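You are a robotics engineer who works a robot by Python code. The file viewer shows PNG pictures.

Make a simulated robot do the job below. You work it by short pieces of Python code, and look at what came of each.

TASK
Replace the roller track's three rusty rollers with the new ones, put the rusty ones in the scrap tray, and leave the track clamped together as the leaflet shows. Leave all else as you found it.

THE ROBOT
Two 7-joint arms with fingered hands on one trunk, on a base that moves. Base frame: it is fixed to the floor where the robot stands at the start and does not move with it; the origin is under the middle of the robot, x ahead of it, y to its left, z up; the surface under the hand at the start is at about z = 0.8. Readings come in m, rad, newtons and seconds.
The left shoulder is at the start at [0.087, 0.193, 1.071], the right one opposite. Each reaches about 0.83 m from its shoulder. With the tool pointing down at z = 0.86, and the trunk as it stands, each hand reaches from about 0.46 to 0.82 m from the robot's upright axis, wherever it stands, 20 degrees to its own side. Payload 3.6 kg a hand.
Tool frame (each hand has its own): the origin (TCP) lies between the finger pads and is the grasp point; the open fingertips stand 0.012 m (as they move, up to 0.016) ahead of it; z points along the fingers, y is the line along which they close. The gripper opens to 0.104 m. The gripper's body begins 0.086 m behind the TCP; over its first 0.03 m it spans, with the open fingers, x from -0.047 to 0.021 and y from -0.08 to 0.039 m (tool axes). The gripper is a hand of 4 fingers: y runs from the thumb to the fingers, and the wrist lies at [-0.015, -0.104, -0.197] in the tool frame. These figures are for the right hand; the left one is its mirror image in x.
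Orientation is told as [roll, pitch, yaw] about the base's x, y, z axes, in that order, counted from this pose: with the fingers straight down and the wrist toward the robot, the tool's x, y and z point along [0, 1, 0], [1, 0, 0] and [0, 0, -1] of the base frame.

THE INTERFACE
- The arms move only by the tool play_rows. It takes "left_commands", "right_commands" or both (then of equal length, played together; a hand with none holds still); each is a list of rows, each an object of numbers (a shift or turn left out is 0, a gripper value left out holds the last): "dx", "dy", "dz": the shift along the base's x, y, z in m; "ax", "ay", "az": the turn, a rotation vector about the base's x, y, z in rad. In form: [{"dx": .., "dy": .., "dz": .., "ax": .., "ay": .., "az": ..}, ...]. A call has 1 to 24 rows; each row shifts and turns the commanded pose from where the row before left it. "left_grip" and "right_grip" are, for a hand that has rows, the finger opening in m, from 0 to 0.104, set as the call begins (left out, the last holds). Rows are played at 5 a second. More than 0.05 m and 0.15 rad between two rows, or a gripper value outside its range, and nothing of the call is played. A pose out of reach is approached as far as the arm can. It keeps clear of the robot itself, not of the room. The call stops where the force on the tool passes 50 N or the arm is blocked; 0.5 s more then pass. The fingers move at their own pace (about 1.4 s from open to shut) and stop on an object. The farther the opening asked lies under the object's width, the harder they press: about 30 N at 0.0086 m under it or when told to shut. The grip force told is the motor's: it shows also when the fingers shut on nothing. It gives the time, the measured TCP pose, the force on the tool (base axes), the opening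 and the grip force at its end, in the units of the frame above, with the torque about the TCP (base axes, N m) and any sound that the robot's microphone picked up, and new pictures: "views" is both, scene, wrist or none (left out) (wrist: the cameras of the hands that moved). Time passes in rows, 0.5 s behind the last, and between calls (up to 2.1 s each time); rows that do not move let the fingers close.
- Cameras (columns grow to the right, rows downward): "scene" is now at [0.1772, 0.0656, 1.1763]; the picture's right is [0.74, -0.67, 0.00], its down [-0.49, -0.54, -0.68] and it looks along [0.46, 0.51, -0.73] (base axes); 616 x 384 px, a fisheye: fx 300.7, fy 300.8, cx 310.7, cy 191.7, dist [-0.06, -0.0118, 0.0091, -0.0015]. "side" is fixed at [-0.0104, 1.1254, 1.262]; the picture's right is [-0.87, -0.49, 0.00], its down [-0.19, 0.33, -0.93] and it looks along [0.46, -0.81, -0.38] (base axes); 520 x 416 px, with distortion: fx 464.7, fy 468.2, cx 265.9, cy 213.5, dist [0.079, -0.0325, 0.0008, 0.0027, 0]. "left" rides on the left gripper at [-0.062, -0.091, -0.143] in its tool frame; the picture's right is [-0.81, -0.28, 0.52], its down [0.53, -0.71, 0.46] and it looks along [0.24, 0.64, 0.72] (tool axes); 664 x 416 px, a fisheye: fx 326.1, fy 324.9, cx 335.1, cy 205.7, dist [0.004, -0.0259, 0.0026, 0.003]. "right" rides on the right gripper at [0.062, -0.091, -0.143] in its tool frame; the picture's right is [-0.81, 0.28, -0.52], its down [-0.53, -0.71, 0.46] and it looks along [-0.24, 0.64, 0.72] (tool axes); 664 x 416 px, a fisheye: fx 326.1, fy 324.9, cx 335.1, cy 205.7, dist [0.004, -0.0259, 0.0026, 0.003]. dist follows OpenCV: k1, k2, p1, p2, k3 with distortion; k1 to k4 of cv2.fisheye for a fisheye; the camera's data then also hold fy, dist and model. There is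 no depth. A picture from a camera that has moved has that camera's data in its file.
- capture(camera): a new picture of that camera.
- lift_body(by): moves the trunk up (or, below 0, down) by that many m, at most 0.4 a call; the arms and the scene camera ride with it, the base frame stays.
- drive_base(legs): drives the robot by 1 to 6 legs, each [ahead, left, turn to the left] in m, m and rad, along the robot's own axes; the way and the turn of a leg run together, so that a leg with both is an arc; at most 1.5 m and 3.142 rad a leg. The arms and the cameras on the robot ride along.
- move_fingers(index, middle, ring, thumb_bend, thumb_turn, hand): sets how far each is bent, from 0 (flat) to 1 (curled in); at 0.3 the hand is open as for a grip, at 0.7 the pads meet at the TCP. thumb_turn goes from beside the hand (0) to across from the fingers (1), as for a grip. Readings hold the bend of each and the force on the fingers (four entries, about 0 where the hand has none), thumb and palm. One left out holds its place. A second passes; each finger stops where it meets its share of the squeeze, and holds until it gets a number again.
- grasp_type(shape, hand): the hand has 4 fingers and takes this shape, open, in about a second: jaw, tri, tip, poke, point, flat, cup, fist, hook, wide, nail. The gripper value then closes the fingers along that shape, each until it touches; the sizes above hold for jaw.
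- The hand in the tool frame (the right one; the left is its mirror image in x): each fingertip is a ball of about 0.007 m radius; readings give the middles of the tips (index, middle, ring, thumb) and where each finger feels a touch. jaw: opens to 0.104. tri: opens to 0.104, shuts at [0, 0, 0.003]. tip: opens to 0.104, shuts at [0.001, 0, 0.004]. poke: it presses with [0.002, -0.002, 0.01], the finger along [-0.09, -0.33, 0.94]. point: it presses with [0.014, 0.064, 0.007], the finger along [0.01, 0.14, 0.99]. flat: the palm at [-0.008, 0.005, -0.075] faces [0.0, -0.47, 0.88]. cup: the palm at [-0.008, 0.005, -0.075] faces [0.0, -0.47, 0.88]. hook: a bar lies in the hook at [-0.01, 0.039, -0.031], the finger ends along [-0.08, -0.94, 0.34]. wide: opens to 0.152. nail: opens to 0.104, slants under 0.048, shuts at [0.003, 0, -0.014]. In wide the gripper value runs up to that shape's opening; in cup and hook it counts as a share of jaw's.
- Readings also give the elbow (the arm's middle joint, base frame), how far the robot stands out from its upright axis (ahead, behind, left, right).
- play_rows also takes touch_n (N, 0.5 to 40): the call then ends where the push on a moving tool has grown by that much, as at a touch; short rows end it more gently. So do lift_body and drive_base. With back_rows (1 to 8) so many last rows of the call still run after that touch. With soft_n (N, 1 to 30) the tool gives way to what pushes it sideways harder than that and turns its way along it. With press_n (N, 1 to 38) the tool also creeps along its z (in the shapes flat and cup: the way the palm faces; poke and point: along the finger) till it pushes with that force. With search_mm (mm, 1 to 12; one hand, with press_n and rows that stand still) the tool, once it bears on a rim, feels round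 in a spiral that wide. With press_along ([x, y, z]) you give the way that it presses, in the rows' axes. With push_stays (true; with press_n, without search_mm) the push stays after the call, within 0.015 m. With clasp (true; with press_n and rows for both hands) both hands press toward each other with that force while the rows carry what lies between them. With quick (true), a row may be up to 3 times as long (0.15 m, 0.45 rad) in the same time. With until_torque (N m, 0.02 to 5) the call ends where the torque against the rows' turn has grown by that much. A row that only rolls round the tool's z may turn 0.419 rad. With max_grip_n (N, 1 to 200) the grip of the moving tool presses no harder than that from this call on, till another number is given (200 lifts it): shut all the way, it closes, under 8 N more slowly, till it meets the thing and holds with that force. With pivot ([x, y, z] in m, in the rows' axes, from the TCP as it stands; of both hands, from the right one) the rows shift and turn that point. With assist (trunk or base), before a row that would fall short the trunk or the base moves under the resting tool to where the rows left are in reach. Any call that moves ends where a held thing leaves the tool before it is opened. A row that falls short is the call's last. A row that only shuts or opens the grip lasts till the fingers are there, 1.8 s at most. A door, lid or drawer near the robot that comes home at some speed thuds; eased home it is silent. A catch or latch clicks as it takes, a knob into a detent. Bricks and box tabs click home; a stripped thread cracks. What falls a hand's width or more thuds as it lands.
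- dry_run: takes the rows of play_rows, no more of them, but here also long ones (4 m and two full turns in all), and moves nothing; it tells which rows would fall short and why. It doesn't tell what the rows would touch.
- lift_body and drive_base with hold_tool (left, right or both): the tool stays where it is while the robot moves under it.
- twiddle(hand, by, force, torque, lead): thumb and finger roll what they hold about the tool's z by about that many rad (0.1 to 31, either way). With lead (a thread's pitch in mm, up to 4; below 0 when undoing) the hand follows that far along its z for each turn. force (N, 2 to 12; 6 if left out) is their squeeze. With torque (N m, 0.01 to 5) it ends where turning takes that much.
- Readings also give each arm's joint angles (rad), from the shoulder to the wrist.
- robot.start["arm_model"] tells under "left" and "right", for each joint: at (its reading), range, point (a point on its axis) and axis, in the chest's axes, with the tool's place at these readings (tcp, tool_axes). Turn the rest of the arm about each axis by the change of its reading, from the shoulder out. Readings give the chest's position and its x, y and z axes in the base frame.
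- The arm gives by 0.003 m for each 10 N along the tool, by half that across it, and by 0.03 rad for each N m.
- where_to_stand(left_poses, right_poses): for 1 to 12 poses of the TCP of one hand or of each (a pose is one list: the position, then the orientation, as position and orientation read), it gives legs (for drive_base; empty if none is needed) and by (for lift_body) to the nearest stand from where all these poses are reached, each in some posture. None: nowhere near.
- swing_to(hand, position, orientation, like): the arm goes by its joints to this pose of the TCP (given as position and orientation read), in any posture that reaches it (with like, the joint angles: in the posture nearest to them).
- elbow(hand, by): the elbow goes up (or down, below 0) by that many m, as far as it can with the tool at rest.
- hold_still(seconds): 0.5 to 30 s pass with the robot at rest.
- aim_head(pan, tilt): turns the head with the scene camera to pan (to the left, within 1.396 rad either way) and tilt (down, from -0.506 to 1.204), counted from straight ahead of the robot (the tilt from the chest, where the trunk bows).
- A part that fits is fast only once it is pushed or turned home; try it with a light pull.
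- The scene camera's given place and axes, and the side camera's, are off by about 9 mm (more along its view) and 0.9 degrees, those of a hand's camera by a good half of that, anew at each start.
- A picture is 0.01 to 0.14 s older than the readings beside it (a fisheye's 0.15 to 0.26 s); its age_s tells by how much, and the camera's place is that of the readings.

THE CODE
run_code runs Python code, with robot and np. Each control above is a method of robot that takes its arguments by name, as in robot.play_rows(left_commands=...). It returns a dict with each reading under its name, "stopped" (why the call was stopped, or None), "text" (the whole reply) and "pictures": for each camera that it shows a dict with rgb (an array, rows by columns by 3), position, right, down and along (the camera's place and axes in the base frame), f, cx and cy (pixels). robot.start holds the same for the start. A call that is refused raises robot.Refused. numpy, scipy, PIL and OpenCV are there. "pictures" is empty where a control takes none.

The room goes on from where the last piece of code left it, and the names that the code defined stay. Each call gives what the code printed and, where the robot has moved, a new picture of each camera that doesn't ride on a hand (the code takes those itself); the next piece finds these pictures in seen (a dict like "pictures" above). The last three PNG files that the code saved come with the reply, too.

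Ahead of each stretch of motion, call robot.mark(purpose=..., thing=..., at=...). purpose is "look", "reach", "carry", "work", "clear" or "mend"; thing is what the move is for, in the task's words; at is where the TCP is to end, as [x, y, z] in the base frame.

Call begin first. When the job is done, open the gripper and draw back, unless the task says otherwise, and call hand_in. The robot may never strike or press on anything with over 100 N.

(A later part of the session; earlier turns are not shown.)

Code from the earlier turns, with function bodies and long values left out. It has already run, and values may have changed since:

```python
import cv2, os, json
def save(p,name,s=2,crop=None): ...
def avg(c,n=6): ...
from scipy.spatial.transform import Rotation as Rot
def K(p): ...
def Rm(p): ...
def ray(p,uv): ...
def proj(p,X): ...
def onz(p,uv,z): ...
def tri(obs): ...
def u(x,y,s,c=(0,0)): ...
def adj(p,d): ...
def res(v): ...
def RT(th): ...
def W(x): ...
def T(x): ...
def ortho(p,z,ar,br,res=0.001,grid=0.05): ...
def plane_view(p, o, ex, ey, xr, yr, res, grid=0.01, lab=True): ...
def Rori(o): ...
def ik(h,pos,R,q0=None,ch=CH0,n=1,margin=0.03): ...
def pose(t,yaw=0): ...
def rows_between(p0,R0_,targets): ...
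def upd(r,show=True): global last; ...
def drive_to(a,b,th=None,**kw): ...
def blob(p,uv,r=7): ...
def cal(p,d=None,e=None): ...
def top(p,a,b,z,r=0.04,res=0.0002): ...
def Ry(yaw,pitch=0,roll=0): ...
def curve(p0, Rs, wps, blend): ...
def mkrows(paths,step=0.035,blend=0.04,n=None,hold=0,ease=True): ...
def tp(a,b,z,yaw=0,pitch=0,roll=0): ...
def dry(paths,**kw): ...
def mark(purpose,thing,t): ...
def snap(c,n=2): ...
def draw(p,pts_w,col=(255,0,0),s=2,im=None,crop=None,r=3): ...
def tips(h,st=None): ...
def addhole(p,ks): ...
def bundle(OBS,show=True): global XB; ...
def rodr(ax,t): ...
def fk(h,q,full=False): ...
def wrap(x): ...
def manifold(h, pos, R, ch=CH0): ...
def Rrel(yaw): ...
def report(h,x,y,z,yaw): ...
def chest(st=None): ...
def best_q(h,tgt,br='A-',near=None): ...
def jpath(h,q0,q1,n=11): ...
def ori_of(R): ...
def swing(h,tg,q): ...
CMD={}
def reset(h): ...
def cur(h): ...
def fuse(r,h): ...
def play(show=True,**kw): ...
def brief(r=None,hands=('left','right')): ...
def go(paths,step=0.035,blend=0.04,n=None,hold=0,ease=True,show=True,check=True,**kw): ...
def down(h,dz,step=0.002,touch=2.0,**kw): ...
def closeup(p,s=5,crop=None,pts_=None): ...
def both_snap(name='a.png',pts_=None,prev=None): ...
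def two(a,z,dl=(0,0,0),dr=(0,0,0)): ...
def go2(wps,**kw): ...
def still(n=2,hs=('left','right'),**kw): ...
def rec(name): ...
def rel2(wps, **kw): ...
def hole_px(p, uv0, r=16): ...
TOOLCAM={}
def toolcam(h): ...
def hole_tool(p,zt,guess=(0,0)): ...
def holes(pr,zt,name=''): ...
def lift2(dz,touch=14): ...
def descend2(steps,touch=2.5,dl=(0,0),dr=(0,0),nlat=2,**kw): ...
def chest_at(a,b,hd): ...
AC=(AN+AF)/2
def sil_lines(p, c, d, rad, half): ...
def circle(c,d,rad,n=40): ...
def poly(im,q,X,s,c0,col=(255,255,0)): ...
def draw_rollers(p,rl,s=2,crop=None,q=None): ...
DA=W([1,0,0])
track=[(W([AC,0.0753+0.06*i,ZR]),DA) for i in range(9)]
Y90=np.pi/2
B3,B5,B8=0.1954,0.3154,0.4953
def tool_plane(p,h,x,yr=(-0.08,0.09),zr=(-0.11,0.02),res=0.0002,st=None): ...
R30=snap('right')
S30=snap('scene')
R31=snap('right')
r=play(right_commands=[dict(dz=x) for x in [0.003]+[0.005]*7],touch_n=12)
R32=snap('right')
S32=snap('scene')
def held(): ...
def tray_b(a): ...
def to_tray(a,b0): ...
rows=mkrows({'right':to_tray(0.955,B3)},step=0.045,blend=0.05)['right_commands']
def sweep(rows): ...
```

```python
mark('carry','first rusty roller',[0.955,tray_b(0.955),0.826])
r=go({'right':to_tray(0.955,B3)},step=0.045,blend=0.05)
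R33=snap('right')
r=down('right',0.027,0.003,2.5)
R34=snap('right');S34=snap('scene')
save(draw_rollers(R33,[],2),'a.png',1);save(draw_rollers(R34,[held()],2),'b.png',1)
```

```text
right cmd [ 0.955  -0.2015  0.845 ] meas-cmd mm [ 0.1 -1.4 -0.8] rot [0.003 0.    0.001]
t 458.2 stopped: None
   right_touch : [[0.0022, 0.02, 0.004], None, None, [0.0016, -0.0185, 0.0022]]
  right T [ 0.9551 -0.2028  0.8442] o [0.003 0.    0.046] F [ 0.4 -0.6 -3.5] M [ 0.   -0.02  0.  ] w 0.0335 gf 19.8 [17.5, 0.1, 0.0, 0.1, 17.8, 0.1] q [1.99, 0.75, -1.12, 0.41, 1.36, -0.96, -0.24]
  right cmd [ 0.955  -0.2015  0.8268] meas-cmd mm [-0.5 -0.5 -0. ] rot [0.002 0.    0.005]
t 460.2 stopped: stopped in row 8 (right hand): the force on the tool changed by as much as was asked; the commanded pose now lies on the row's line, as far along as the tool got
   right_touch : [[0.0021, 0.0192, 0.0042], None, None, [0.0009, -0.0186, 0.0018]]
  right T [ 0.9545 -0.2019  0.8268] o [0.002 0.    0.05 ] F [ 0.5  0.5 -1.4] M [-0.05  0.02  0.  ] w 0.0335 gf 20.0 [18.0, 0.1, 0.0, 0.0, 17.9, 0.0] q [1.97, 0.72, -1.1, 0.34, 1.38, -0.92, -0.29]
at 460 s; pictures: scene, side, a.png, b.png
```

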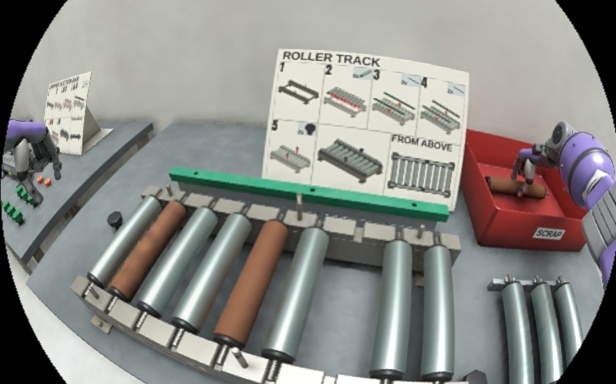

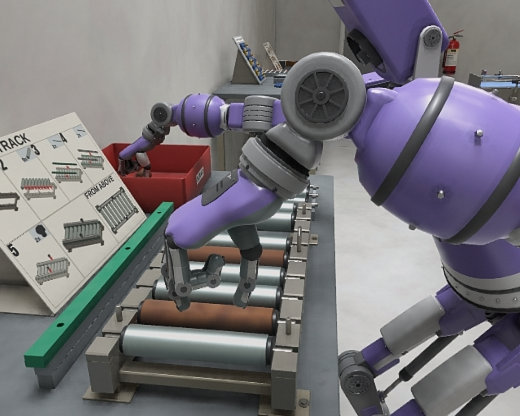

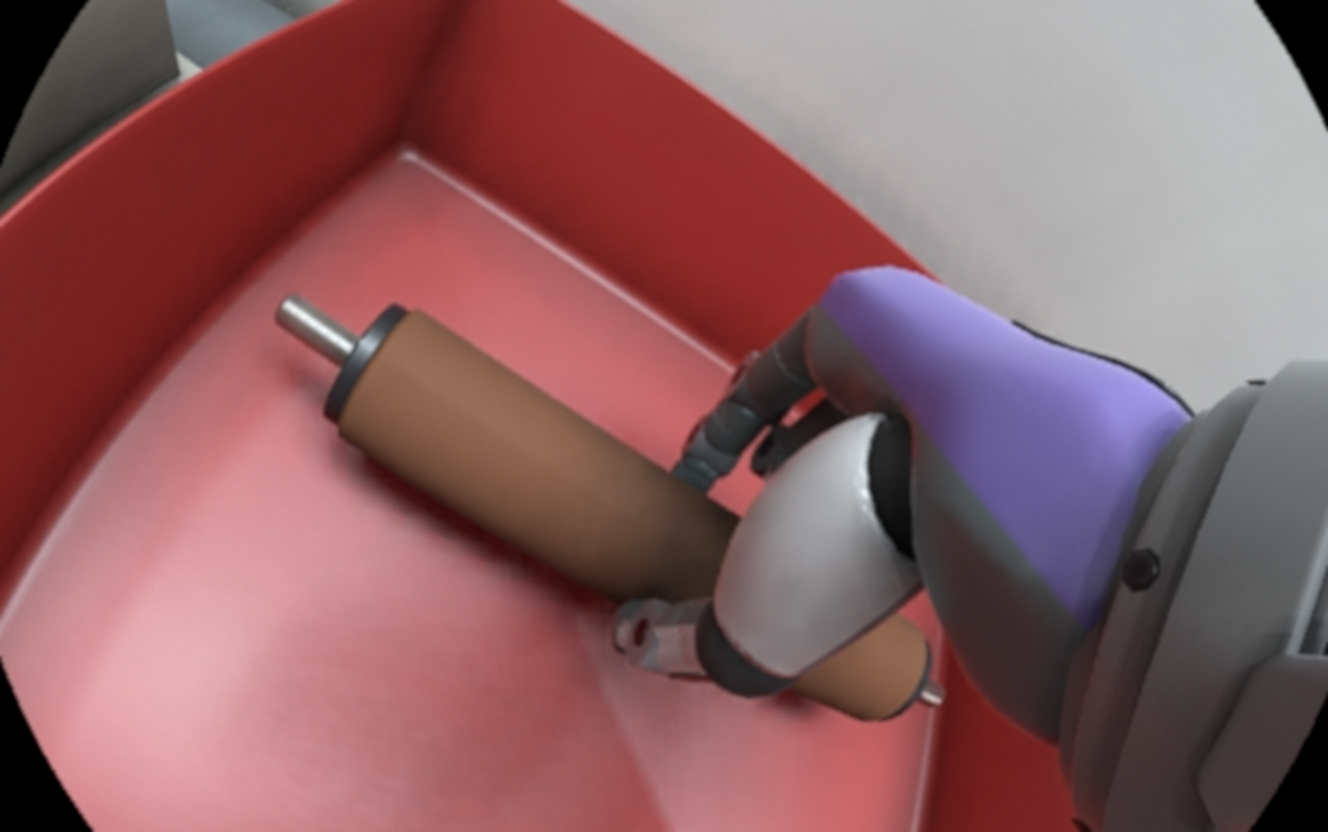

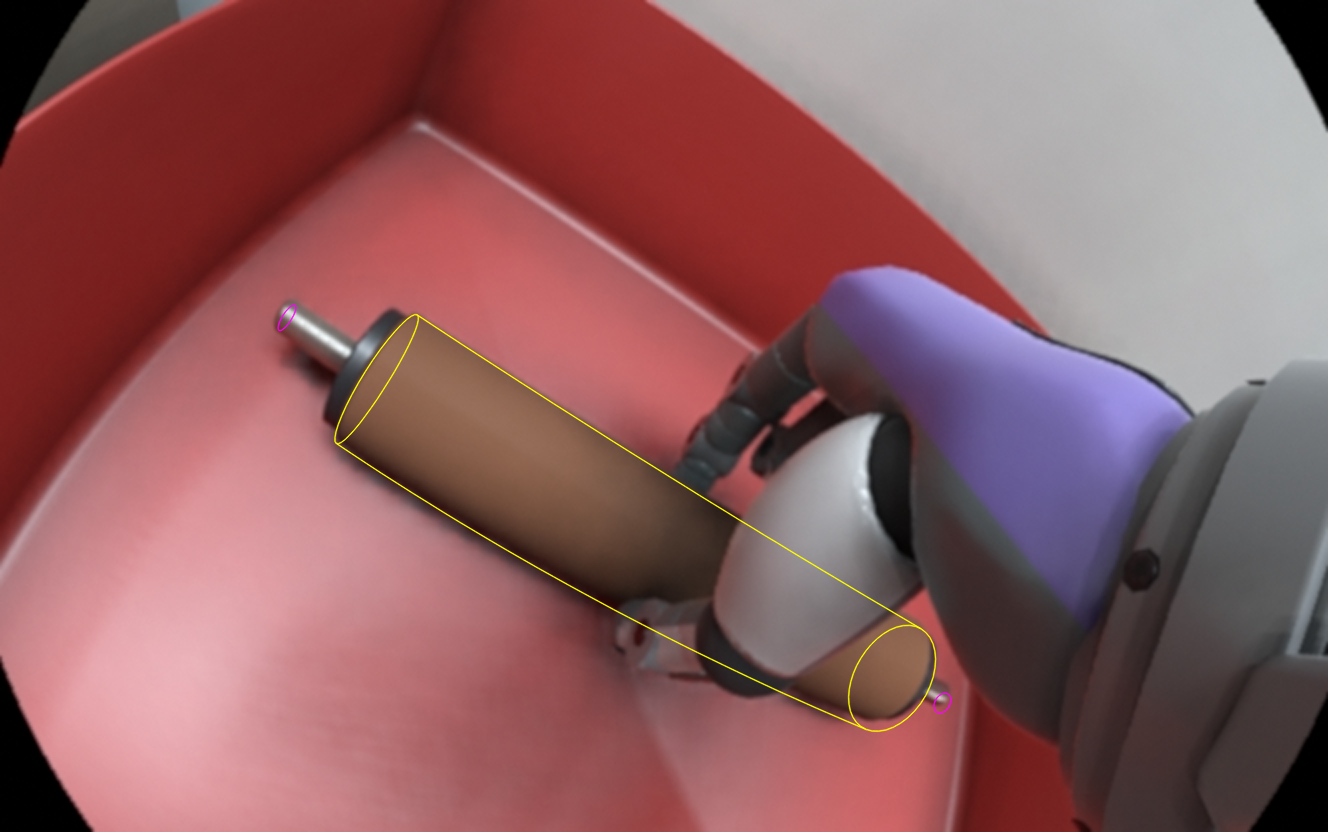

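```python
mark('clear','first rusty roller',[0.94,tray_b(0.955),0.95])
r=still(2,['right'],right_grip=0.052,show=False)
R35=snap('right')
NB=[-0.0855,-0.1555,-0.2255]; NA=0.547
def to_rack(a,nb): 
    tb=tray_b(a); return [tp(a,tb,0.90,0.045),tp(a-0.03,tb,0.95,0.1),tp(0.66,(tb+nb)/2,0.95,1.1),tp(NA,nb,0.91,Y90),tp(NA,nb,0.868,Y90)]
mark('reach','first new roller',[NA,NB[2],0.83])
r=go({'right':to_rack(0.955,NB[2])},step=0.045,blend=0.03,hold=1)
R36=snap('right');S36=snap('scene')
rack=[(W([NA,b,0.827]),DA) for b in NB]
save(draw_rollers(R36,rack,2),'a.png',1);save(S36,'b.png',2.5)
```

```text
right cmd [ 0.547  -0.2255  0.8681] meas-cmd mm [ 0.1 -0.1  0.3] rot [ 0.001  0.005 -0.   ]
t 466.9 stopped: None
  right T [ 0.5471 -0.2256  0.8683] o [ 0.005 -0.001  1.57 ] F [ 0.4  0.3 -0.4] M [ 0.02 -0.03 -0.02] w 0.0527 gf 0.1 [0.0, 0.1, 0.0, 0.1, 0.0, 0.0] q [1.82, 1.95, -1.4, 1.81, 2.31, -1.38, -1.6]
at 467 s; pictures: scene, side, a.png, b.png
```

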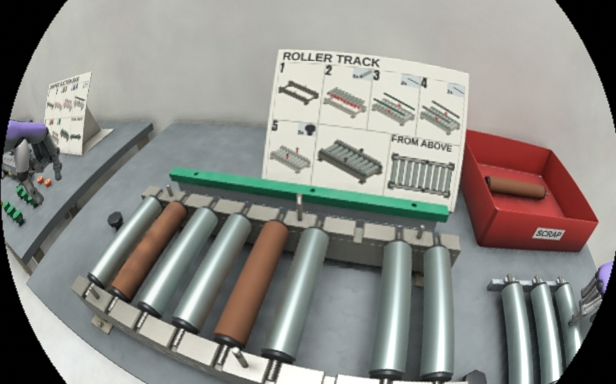

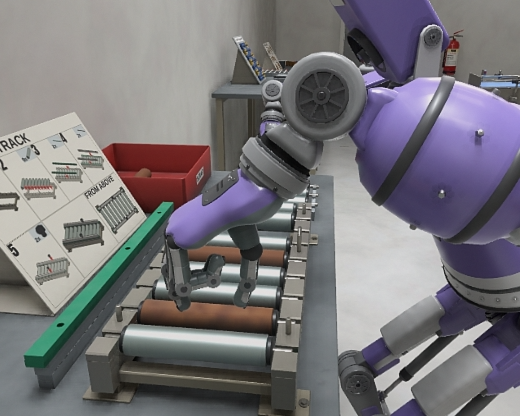

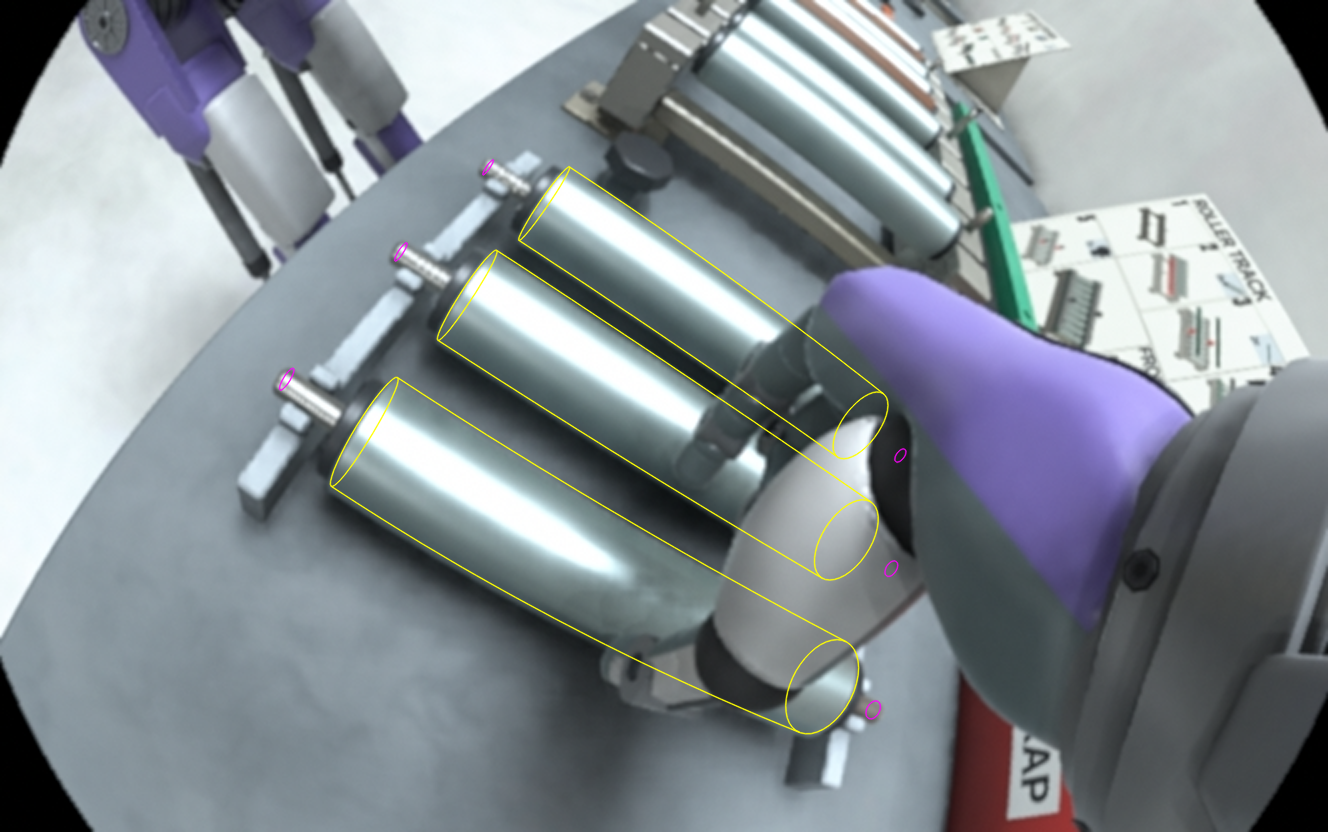

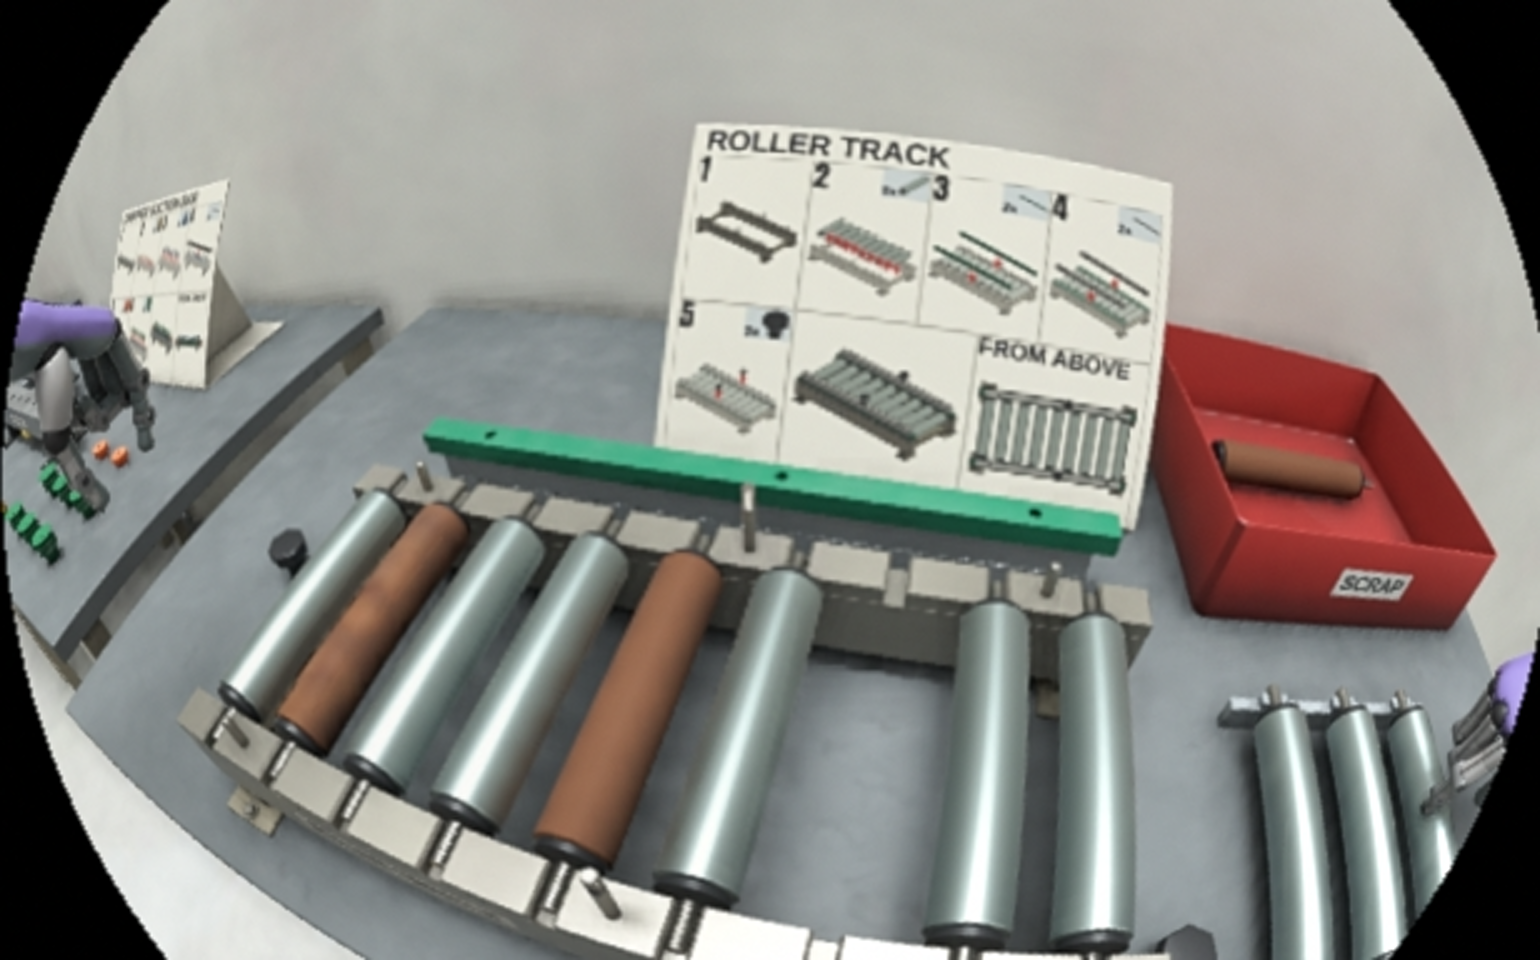

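```python
r=go({'right':[tp(NA,NB[2],0.8298,Y90)]},step=0.012,right_grip=0.05)
r=still(2,['right'],right_grip=0.0,max_grip_n=20); print(r['right_fingertips'])
R37=snap('right')
mark('carry','first new roller',[AC,B3,0.879])
r=go({'right':[tp(NA,NB[2],0.87,Y90)]},step=0.015); print(r['right_fingertips'])
R38=snap('right')
save(np.vstack([draw_rollers(p,[held() if p is R38 else rack[2]],4,(120,130,500,380)) for p in [R37,R38]]),'a.png',1)
```

```text
right cmd [ 0.5472 -0.2257  0.8299] meas-cmd mm [ 1.  -0.8  0.6] rot [ 0.001  0.005 -0.   ]
t 468.3 stopped: None
  right T [ 0.548  -0.2263  0.8304] o [ 0.005 -0.001  1.57 ] F [-0.4 -0.2 -0.2] M [-0.03  0.01 -0.03] w 0.0501 gf 0.1 [0.1, 0.0, 0.0, 0.0, 0.0, 0.1] q [1.8, 1.92, -1.5, 1.79, 2.31, -1.29, -1.67]
  right cmd [ 0.5472 -0.2257  0.8299] meas-cmd mm [ 1.2 -0.6  0.4] rot [ 0.001  0.004 -0.002]
t 470.0 stopped: None
   right_touch : [[0.0012, 0.0189, 0.0042], None, None, [0.0001, -0.0197, 0.0022]]
  right T [ 0.5484 -0.2263  0.8303] o [ 0.005 -0.001  1.568] F [ 0.   0.2 -0. ] M [-0.02 -0.05 -0.08] w 0.0325 gf 20.4 [18.6, 0.0, 0.1, 0.1, 18.4, 0.1] q [1.8, 1.92, -1.5, 1.79, 2.31, -1.28, -1.67]
[[0.0004, 0.0228, 0.0049], [-0.0092, -0.0047, -0.054], [-0.0255, -0.0068, -0.0624], [0.0002, -0.0247, 0.0029]]
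  right cmd [ 0.547  -0.2255  0.87  ] meas-cmd mm [-0.3 -0.6 -1. ] rot [-0.001  0.005 -0.   ]
t 471.4 stopped: None
   right_touch : [[0.0013, 0.0191, 0.0043], None, None, [0.0001, -0.0203, 0.0028]]
  right T [ 0.5467 -0.2261  0.869 ] o [0.005 0.001 1.57 ] F [-0.8  0.2 -3.4] M [-0.01 -0.02  0.03] w 0.0322 gf 20.2 [18.8, 0.0, 0.0, 0.1, 18.6, 0.1] q [1.81, 1.95, -1.38, 1.81, 2.32, -1.38, -1.6]
[[0.0004, 0.0228, 0.0049], [-0.0091, -0.0032, -0.0575], [-0.0255, -0.0052, -0.0651], [0.0002, -0.0247, 0.0029]]
at 471 s; pictures: scene, side, a.png
```

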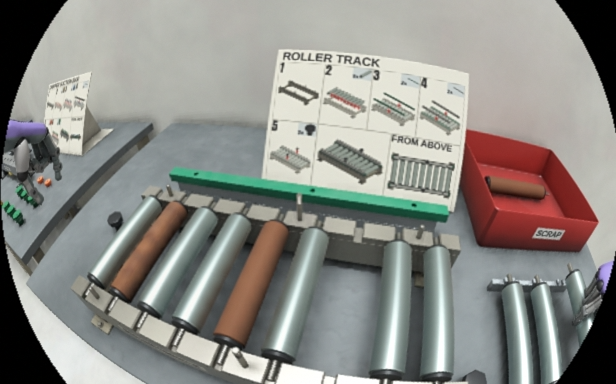

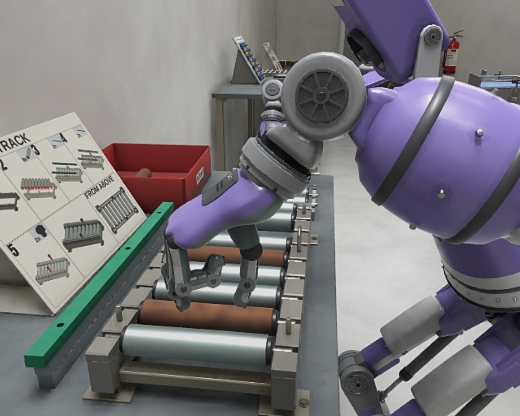

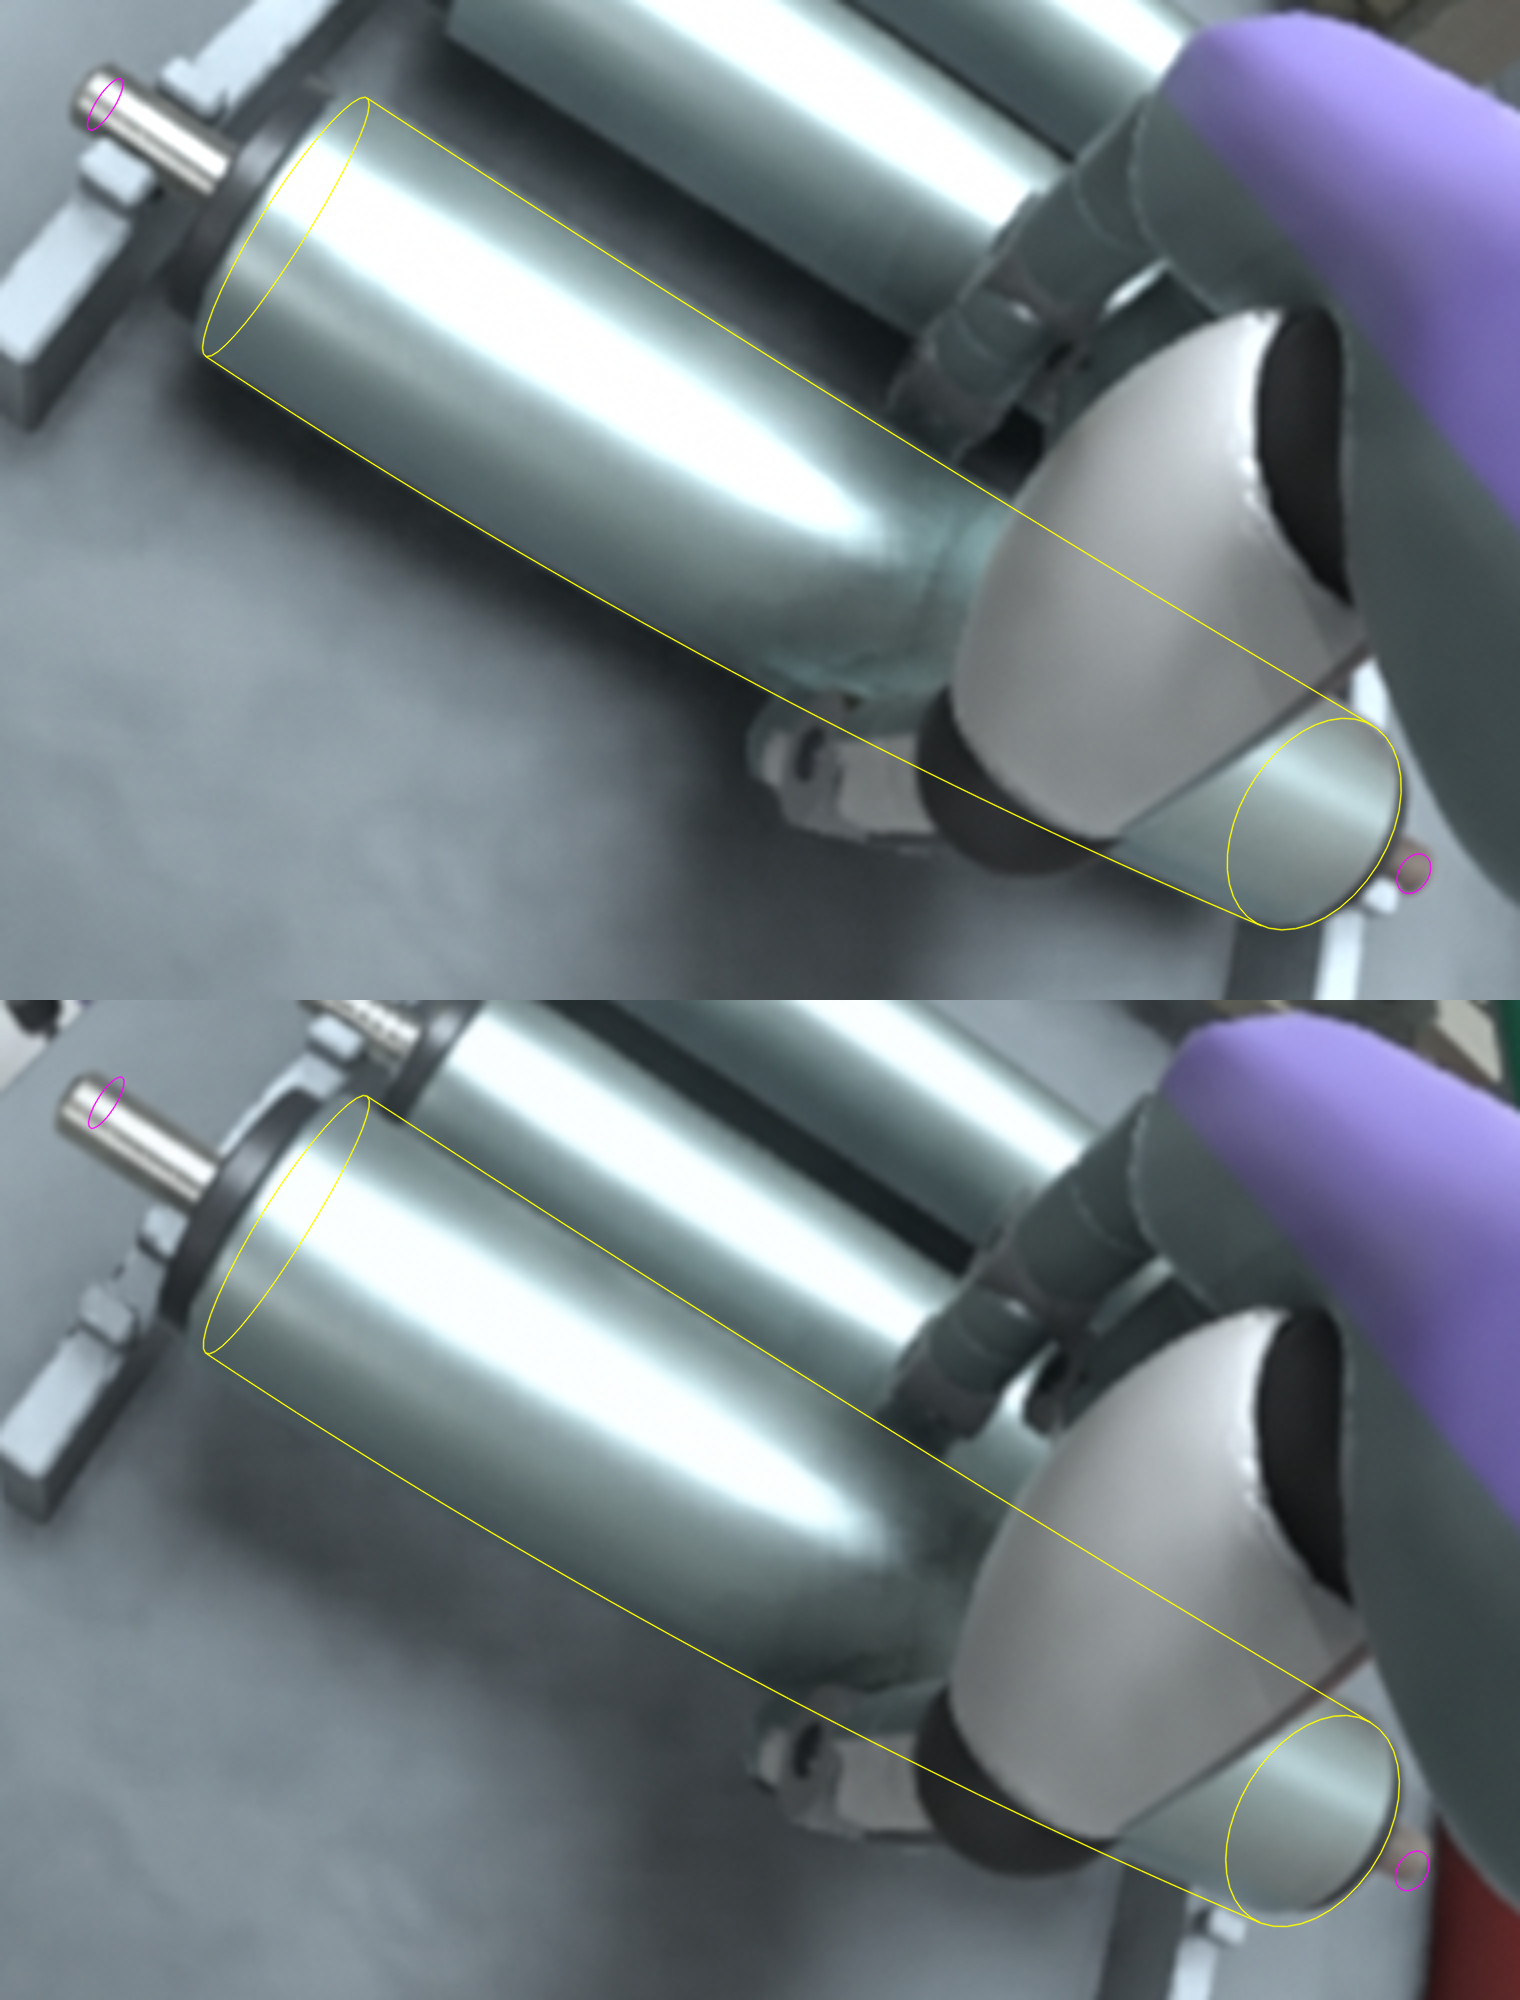

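```python
def to_slot(nb,b,zc=0.975): return [tp(NA,nb,0.94,Y90),tp(AC-0.01,0.0,zc,Y90),tp(AC,b,zc,Y90),tp(AC,b,0.912,Y90)]
r=go({'right':to_slot(NB[2],B3,0.965)},step=0.04,blend=0.04,hold=2)
R39=snap('right');S39=snap('scene');L39=snap('left')
save(draw_rollers(R39,[held(),track[2]],4,(120,130,500,380)),'a.png',1)
save(draw_rollers(S39,[held(),track[2]],6,(260,190,450,384)),'b.png',1)
save(draw_rollers(L39,[held(),track[2]],2),'c.png',1)
```

```text
right cmd [0.5667 0.1954 0.912 ] meas-cmd mm [-0.6 -1.1 -1.1] rot [-0.001  0.005 -0.   ]
t 475.5 stopped: None
   right_touch : [[0.0007, 0.0185, 0.0041], None, None, [0.0013, -0.0201, 0.0022]]
  right T [0.5662 0.1943 0.9109] o [0.005 0.001 1.57 ] F [-0.   0.3 -3.5] M [-0.01  0.02 -0.01] w 0.0322 gf 20.0 [18.5, 0.0, 0.0, 0.0, 18.4, 0.0] q [1.9, 0.88, -1.15, 2.25, 1.59, -1.2, -0.01]
at 476 s; pictures: scene, side, a.png, b.png, c.png
```

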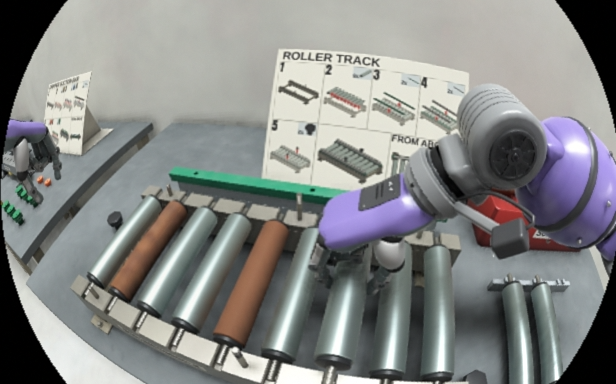

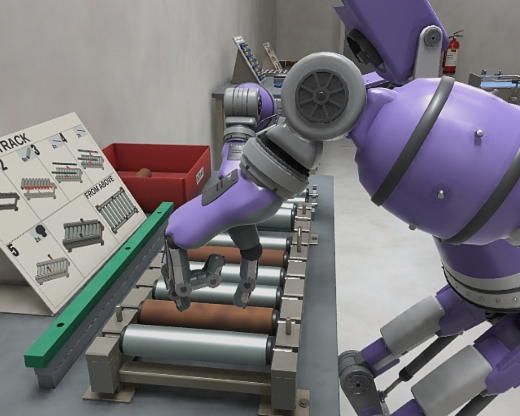

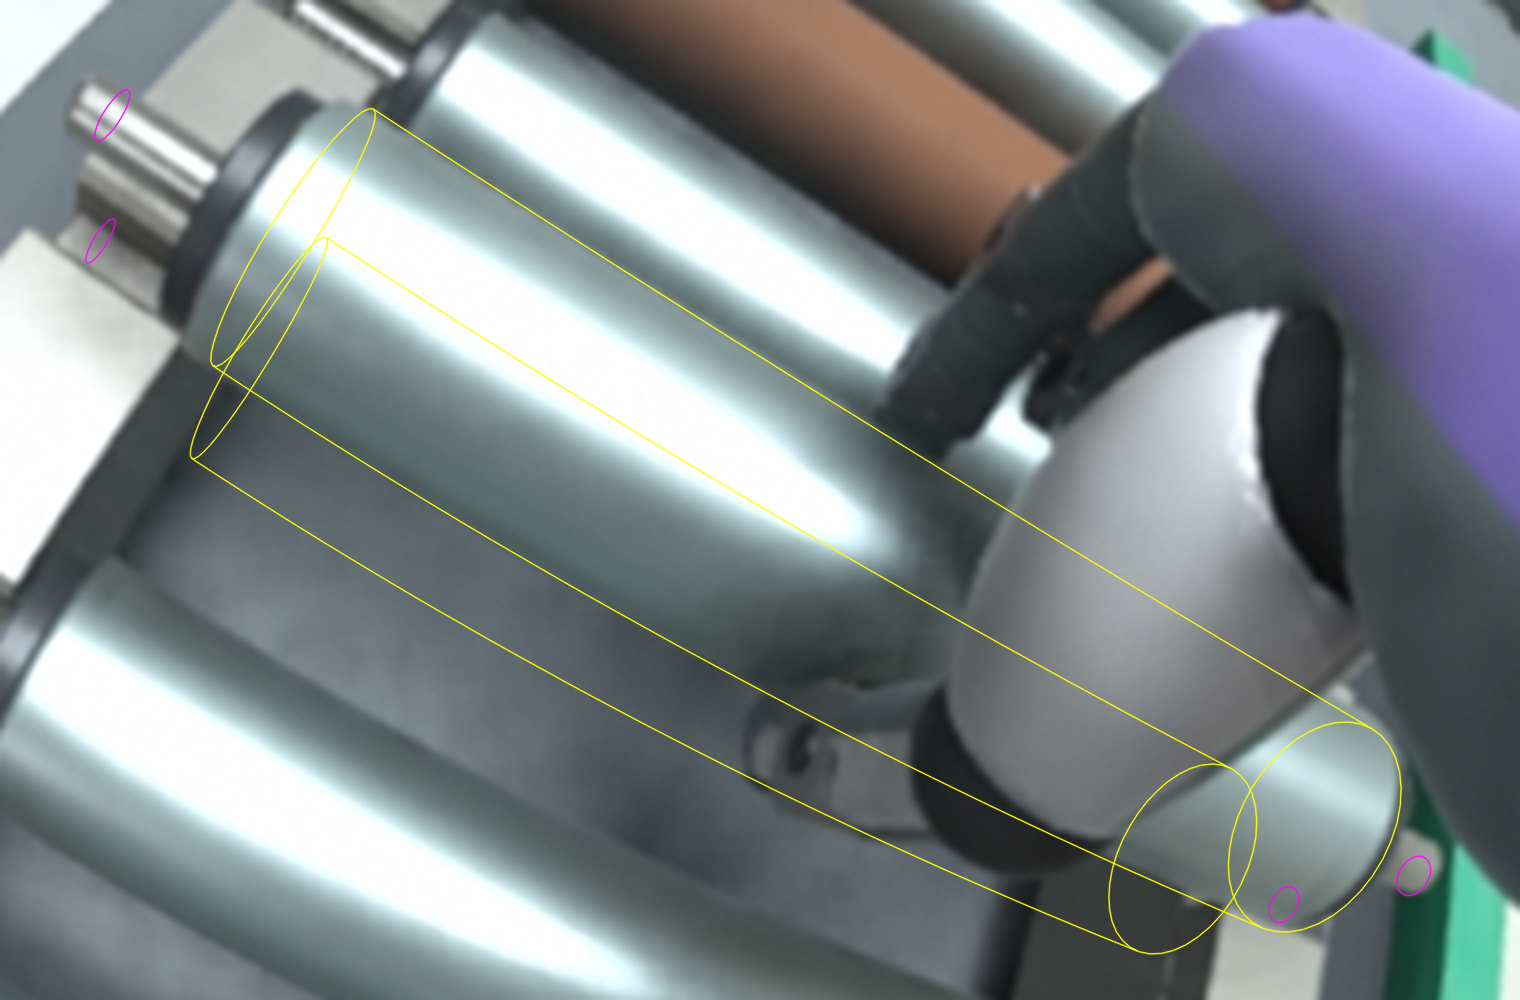

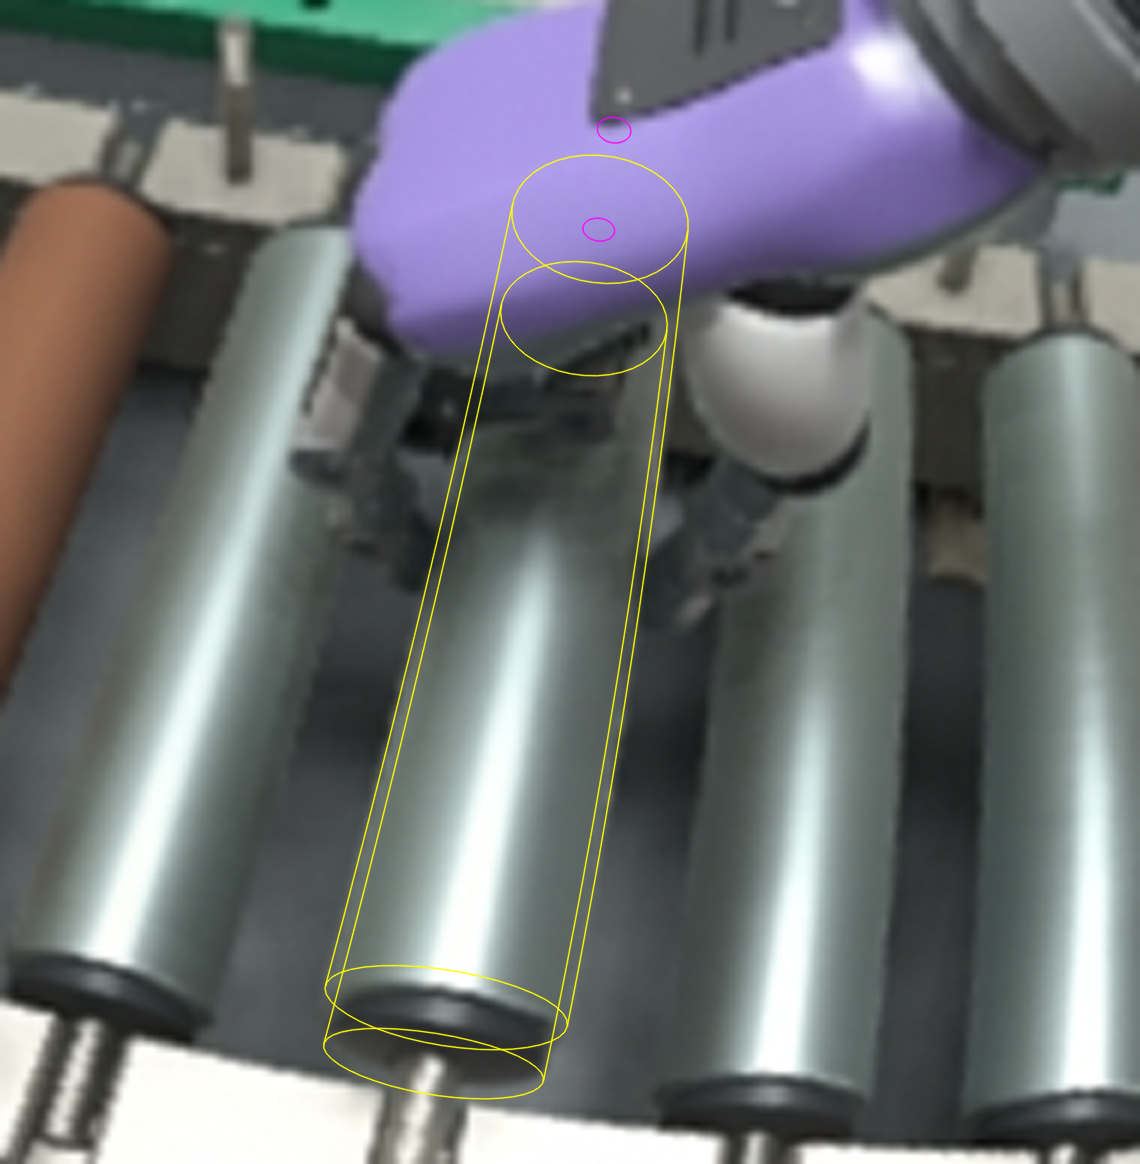

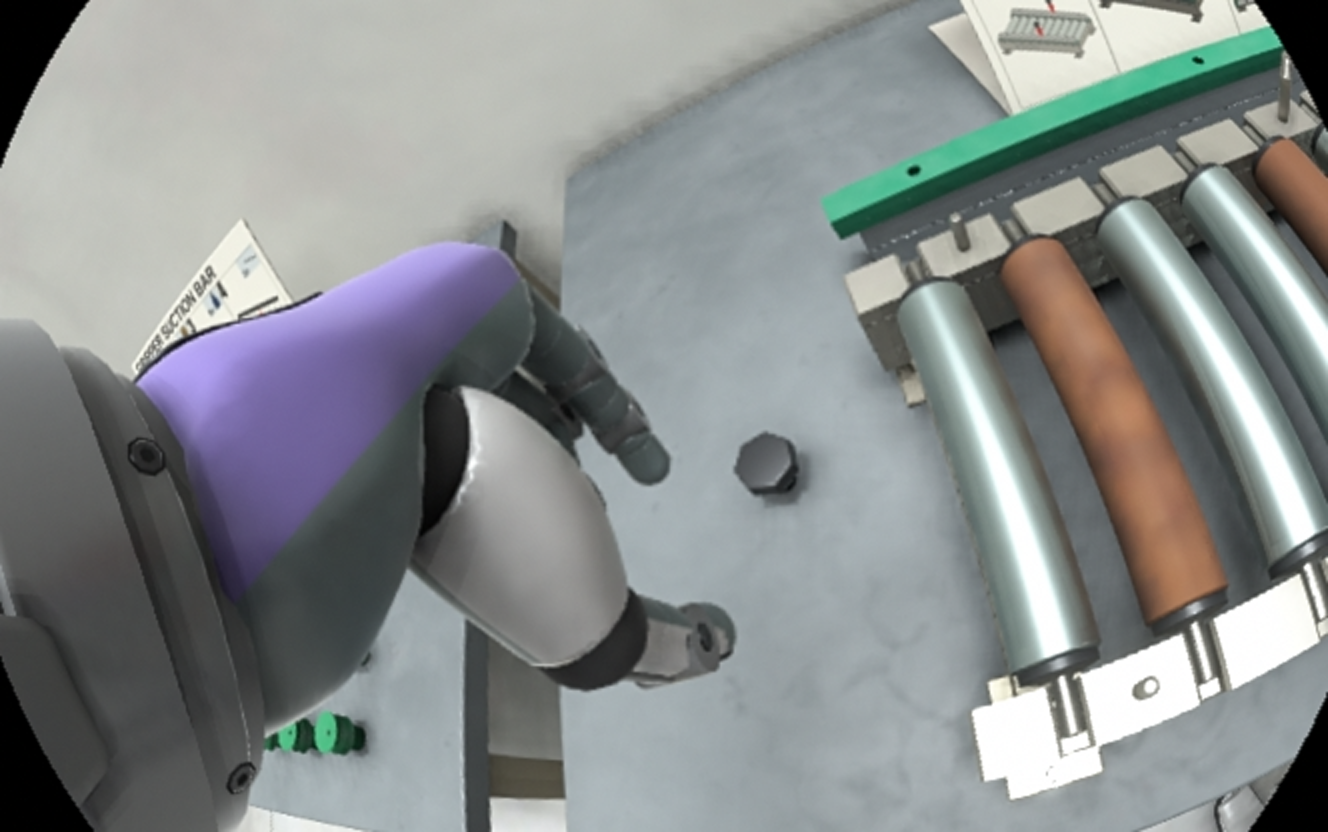

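```python
def rview(p,z=0.003):
    c=TOOLCAM['right']; q=dict(c); q['rgb']=p['rgb']; ims=[]
    for xr in [(0.08,0.14),(-0.14,-0.08)]:
        res=0.0001; xs=np.arange(xr[1],xr[0],-res); ys=np.arange(0.025,-0.025,-res); Y,X=np.meshgrid(ys,xs,indexing='ij')
        uv=proj(q,np.stack([X.ravel(),Y.ravel(),np.full(X.size,z)],1))
        im=np.ascontiguousarray(cv2.remap(p['rgb'],uv[:,0].reshape(X.shape).astype(np.float32),uv[:,1].reshape(X.shape).astype(np.float32),cv2.INTER_CUBIC)); ov=im.copy()
        for x in np.arange(xr[0],xr[1],0.005):
            cc=int(round((xr[1]-x)/res)); cv2.line(ov,(cc,0),(cc,im.shape[0]),(255,255,0),1); cv2.putText(ov,'%d'%round(abs(x)*1000),(cc+2,12),0,0.4,(255,0,0),1);cv2.putText(im,'%d'%round(abs(x)*1000),(cc+2,12),0,0.4,(255,0,0),1)
        for y in np.arange(-0.02,0.021,0.005):
            cc=int(round((0.025-y)/res)); cv2.line(ov,(0,cc),(im.shape[1],cc),(255,0,0) if abs(y)<1e-6 else (255,255,0),1)
        ims.append(cv2.addWeighted(im,0.65,ov,0.35,0)[:500,:600])
    return np.hstack(ims)
save(np.vstack([rview(R31),rview(R39)]),'a.png',1)
```

```text
at 476 s; pictures: a.png
```

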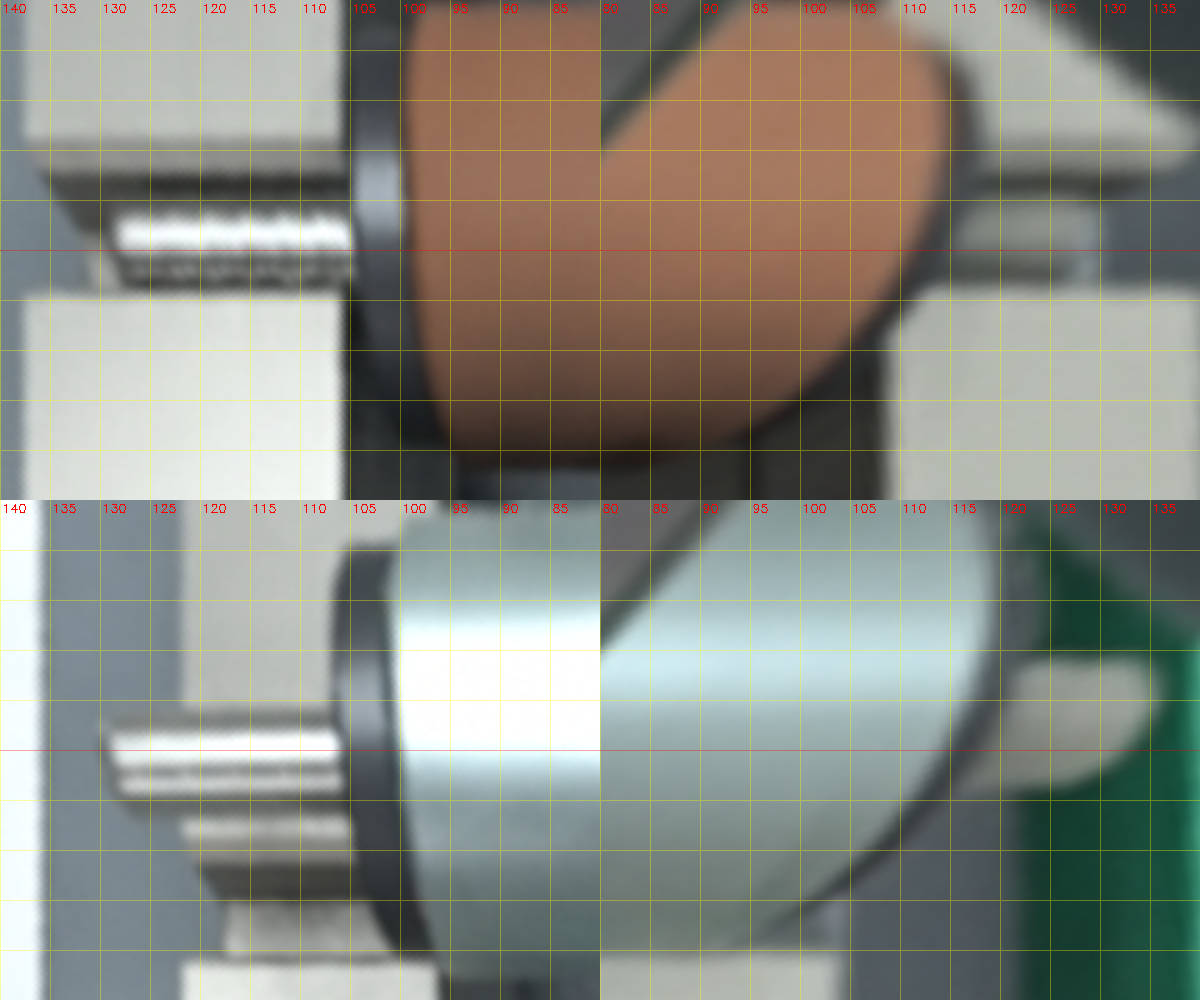

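```python
r=go({'right':[tp(AC+0.0013,B3+0.0011,0.898,Y90),tp(AC+0.0013,B3+0.0011,0.873,Y90)]},step=0.0035,blend=0.003,ease=False,touch_n=3.0)
R40=snap('right');S40=snap('scene')
save(np.vstack([rview(R31),rview(R40)]),'a.png',1)
save(draw_rollers(S40,[track[2]],6,(260,190,450,384)),'b.png',1)
```

```text
right cmd [0.568  0.1965 0.8751] meas-cmd mm [ 1.1 -3.3 -0. ] rot [-0.001  0.005 -0.   ]
t 478.6 stopped: stopped in row 12 (right hand): the force on the tool changed by as much as was asked; the commanded pose now lies on the row's line, as far along as the tool got
   right_touch : [[0.0009, 0.0193, 0.0041], None, None, [0.0007, -0.0196, 0.0028]]
  right T [0.5692 0.1932 0.8751] o [0.005 0.001 1.57 ] F [ 0.1 -0.2 -2.7] M [ 0.02  0.   -0.01] w 0.0321 gf 20.0 [18.9, 0.0, 0.0, 0.0, 19.0, 0.0] q [1.82, 0.89, -1.19, 2.24, 1.5, -1.14, -0.04]
at 479 s; pictures: scene, side, a.png, b.png
```

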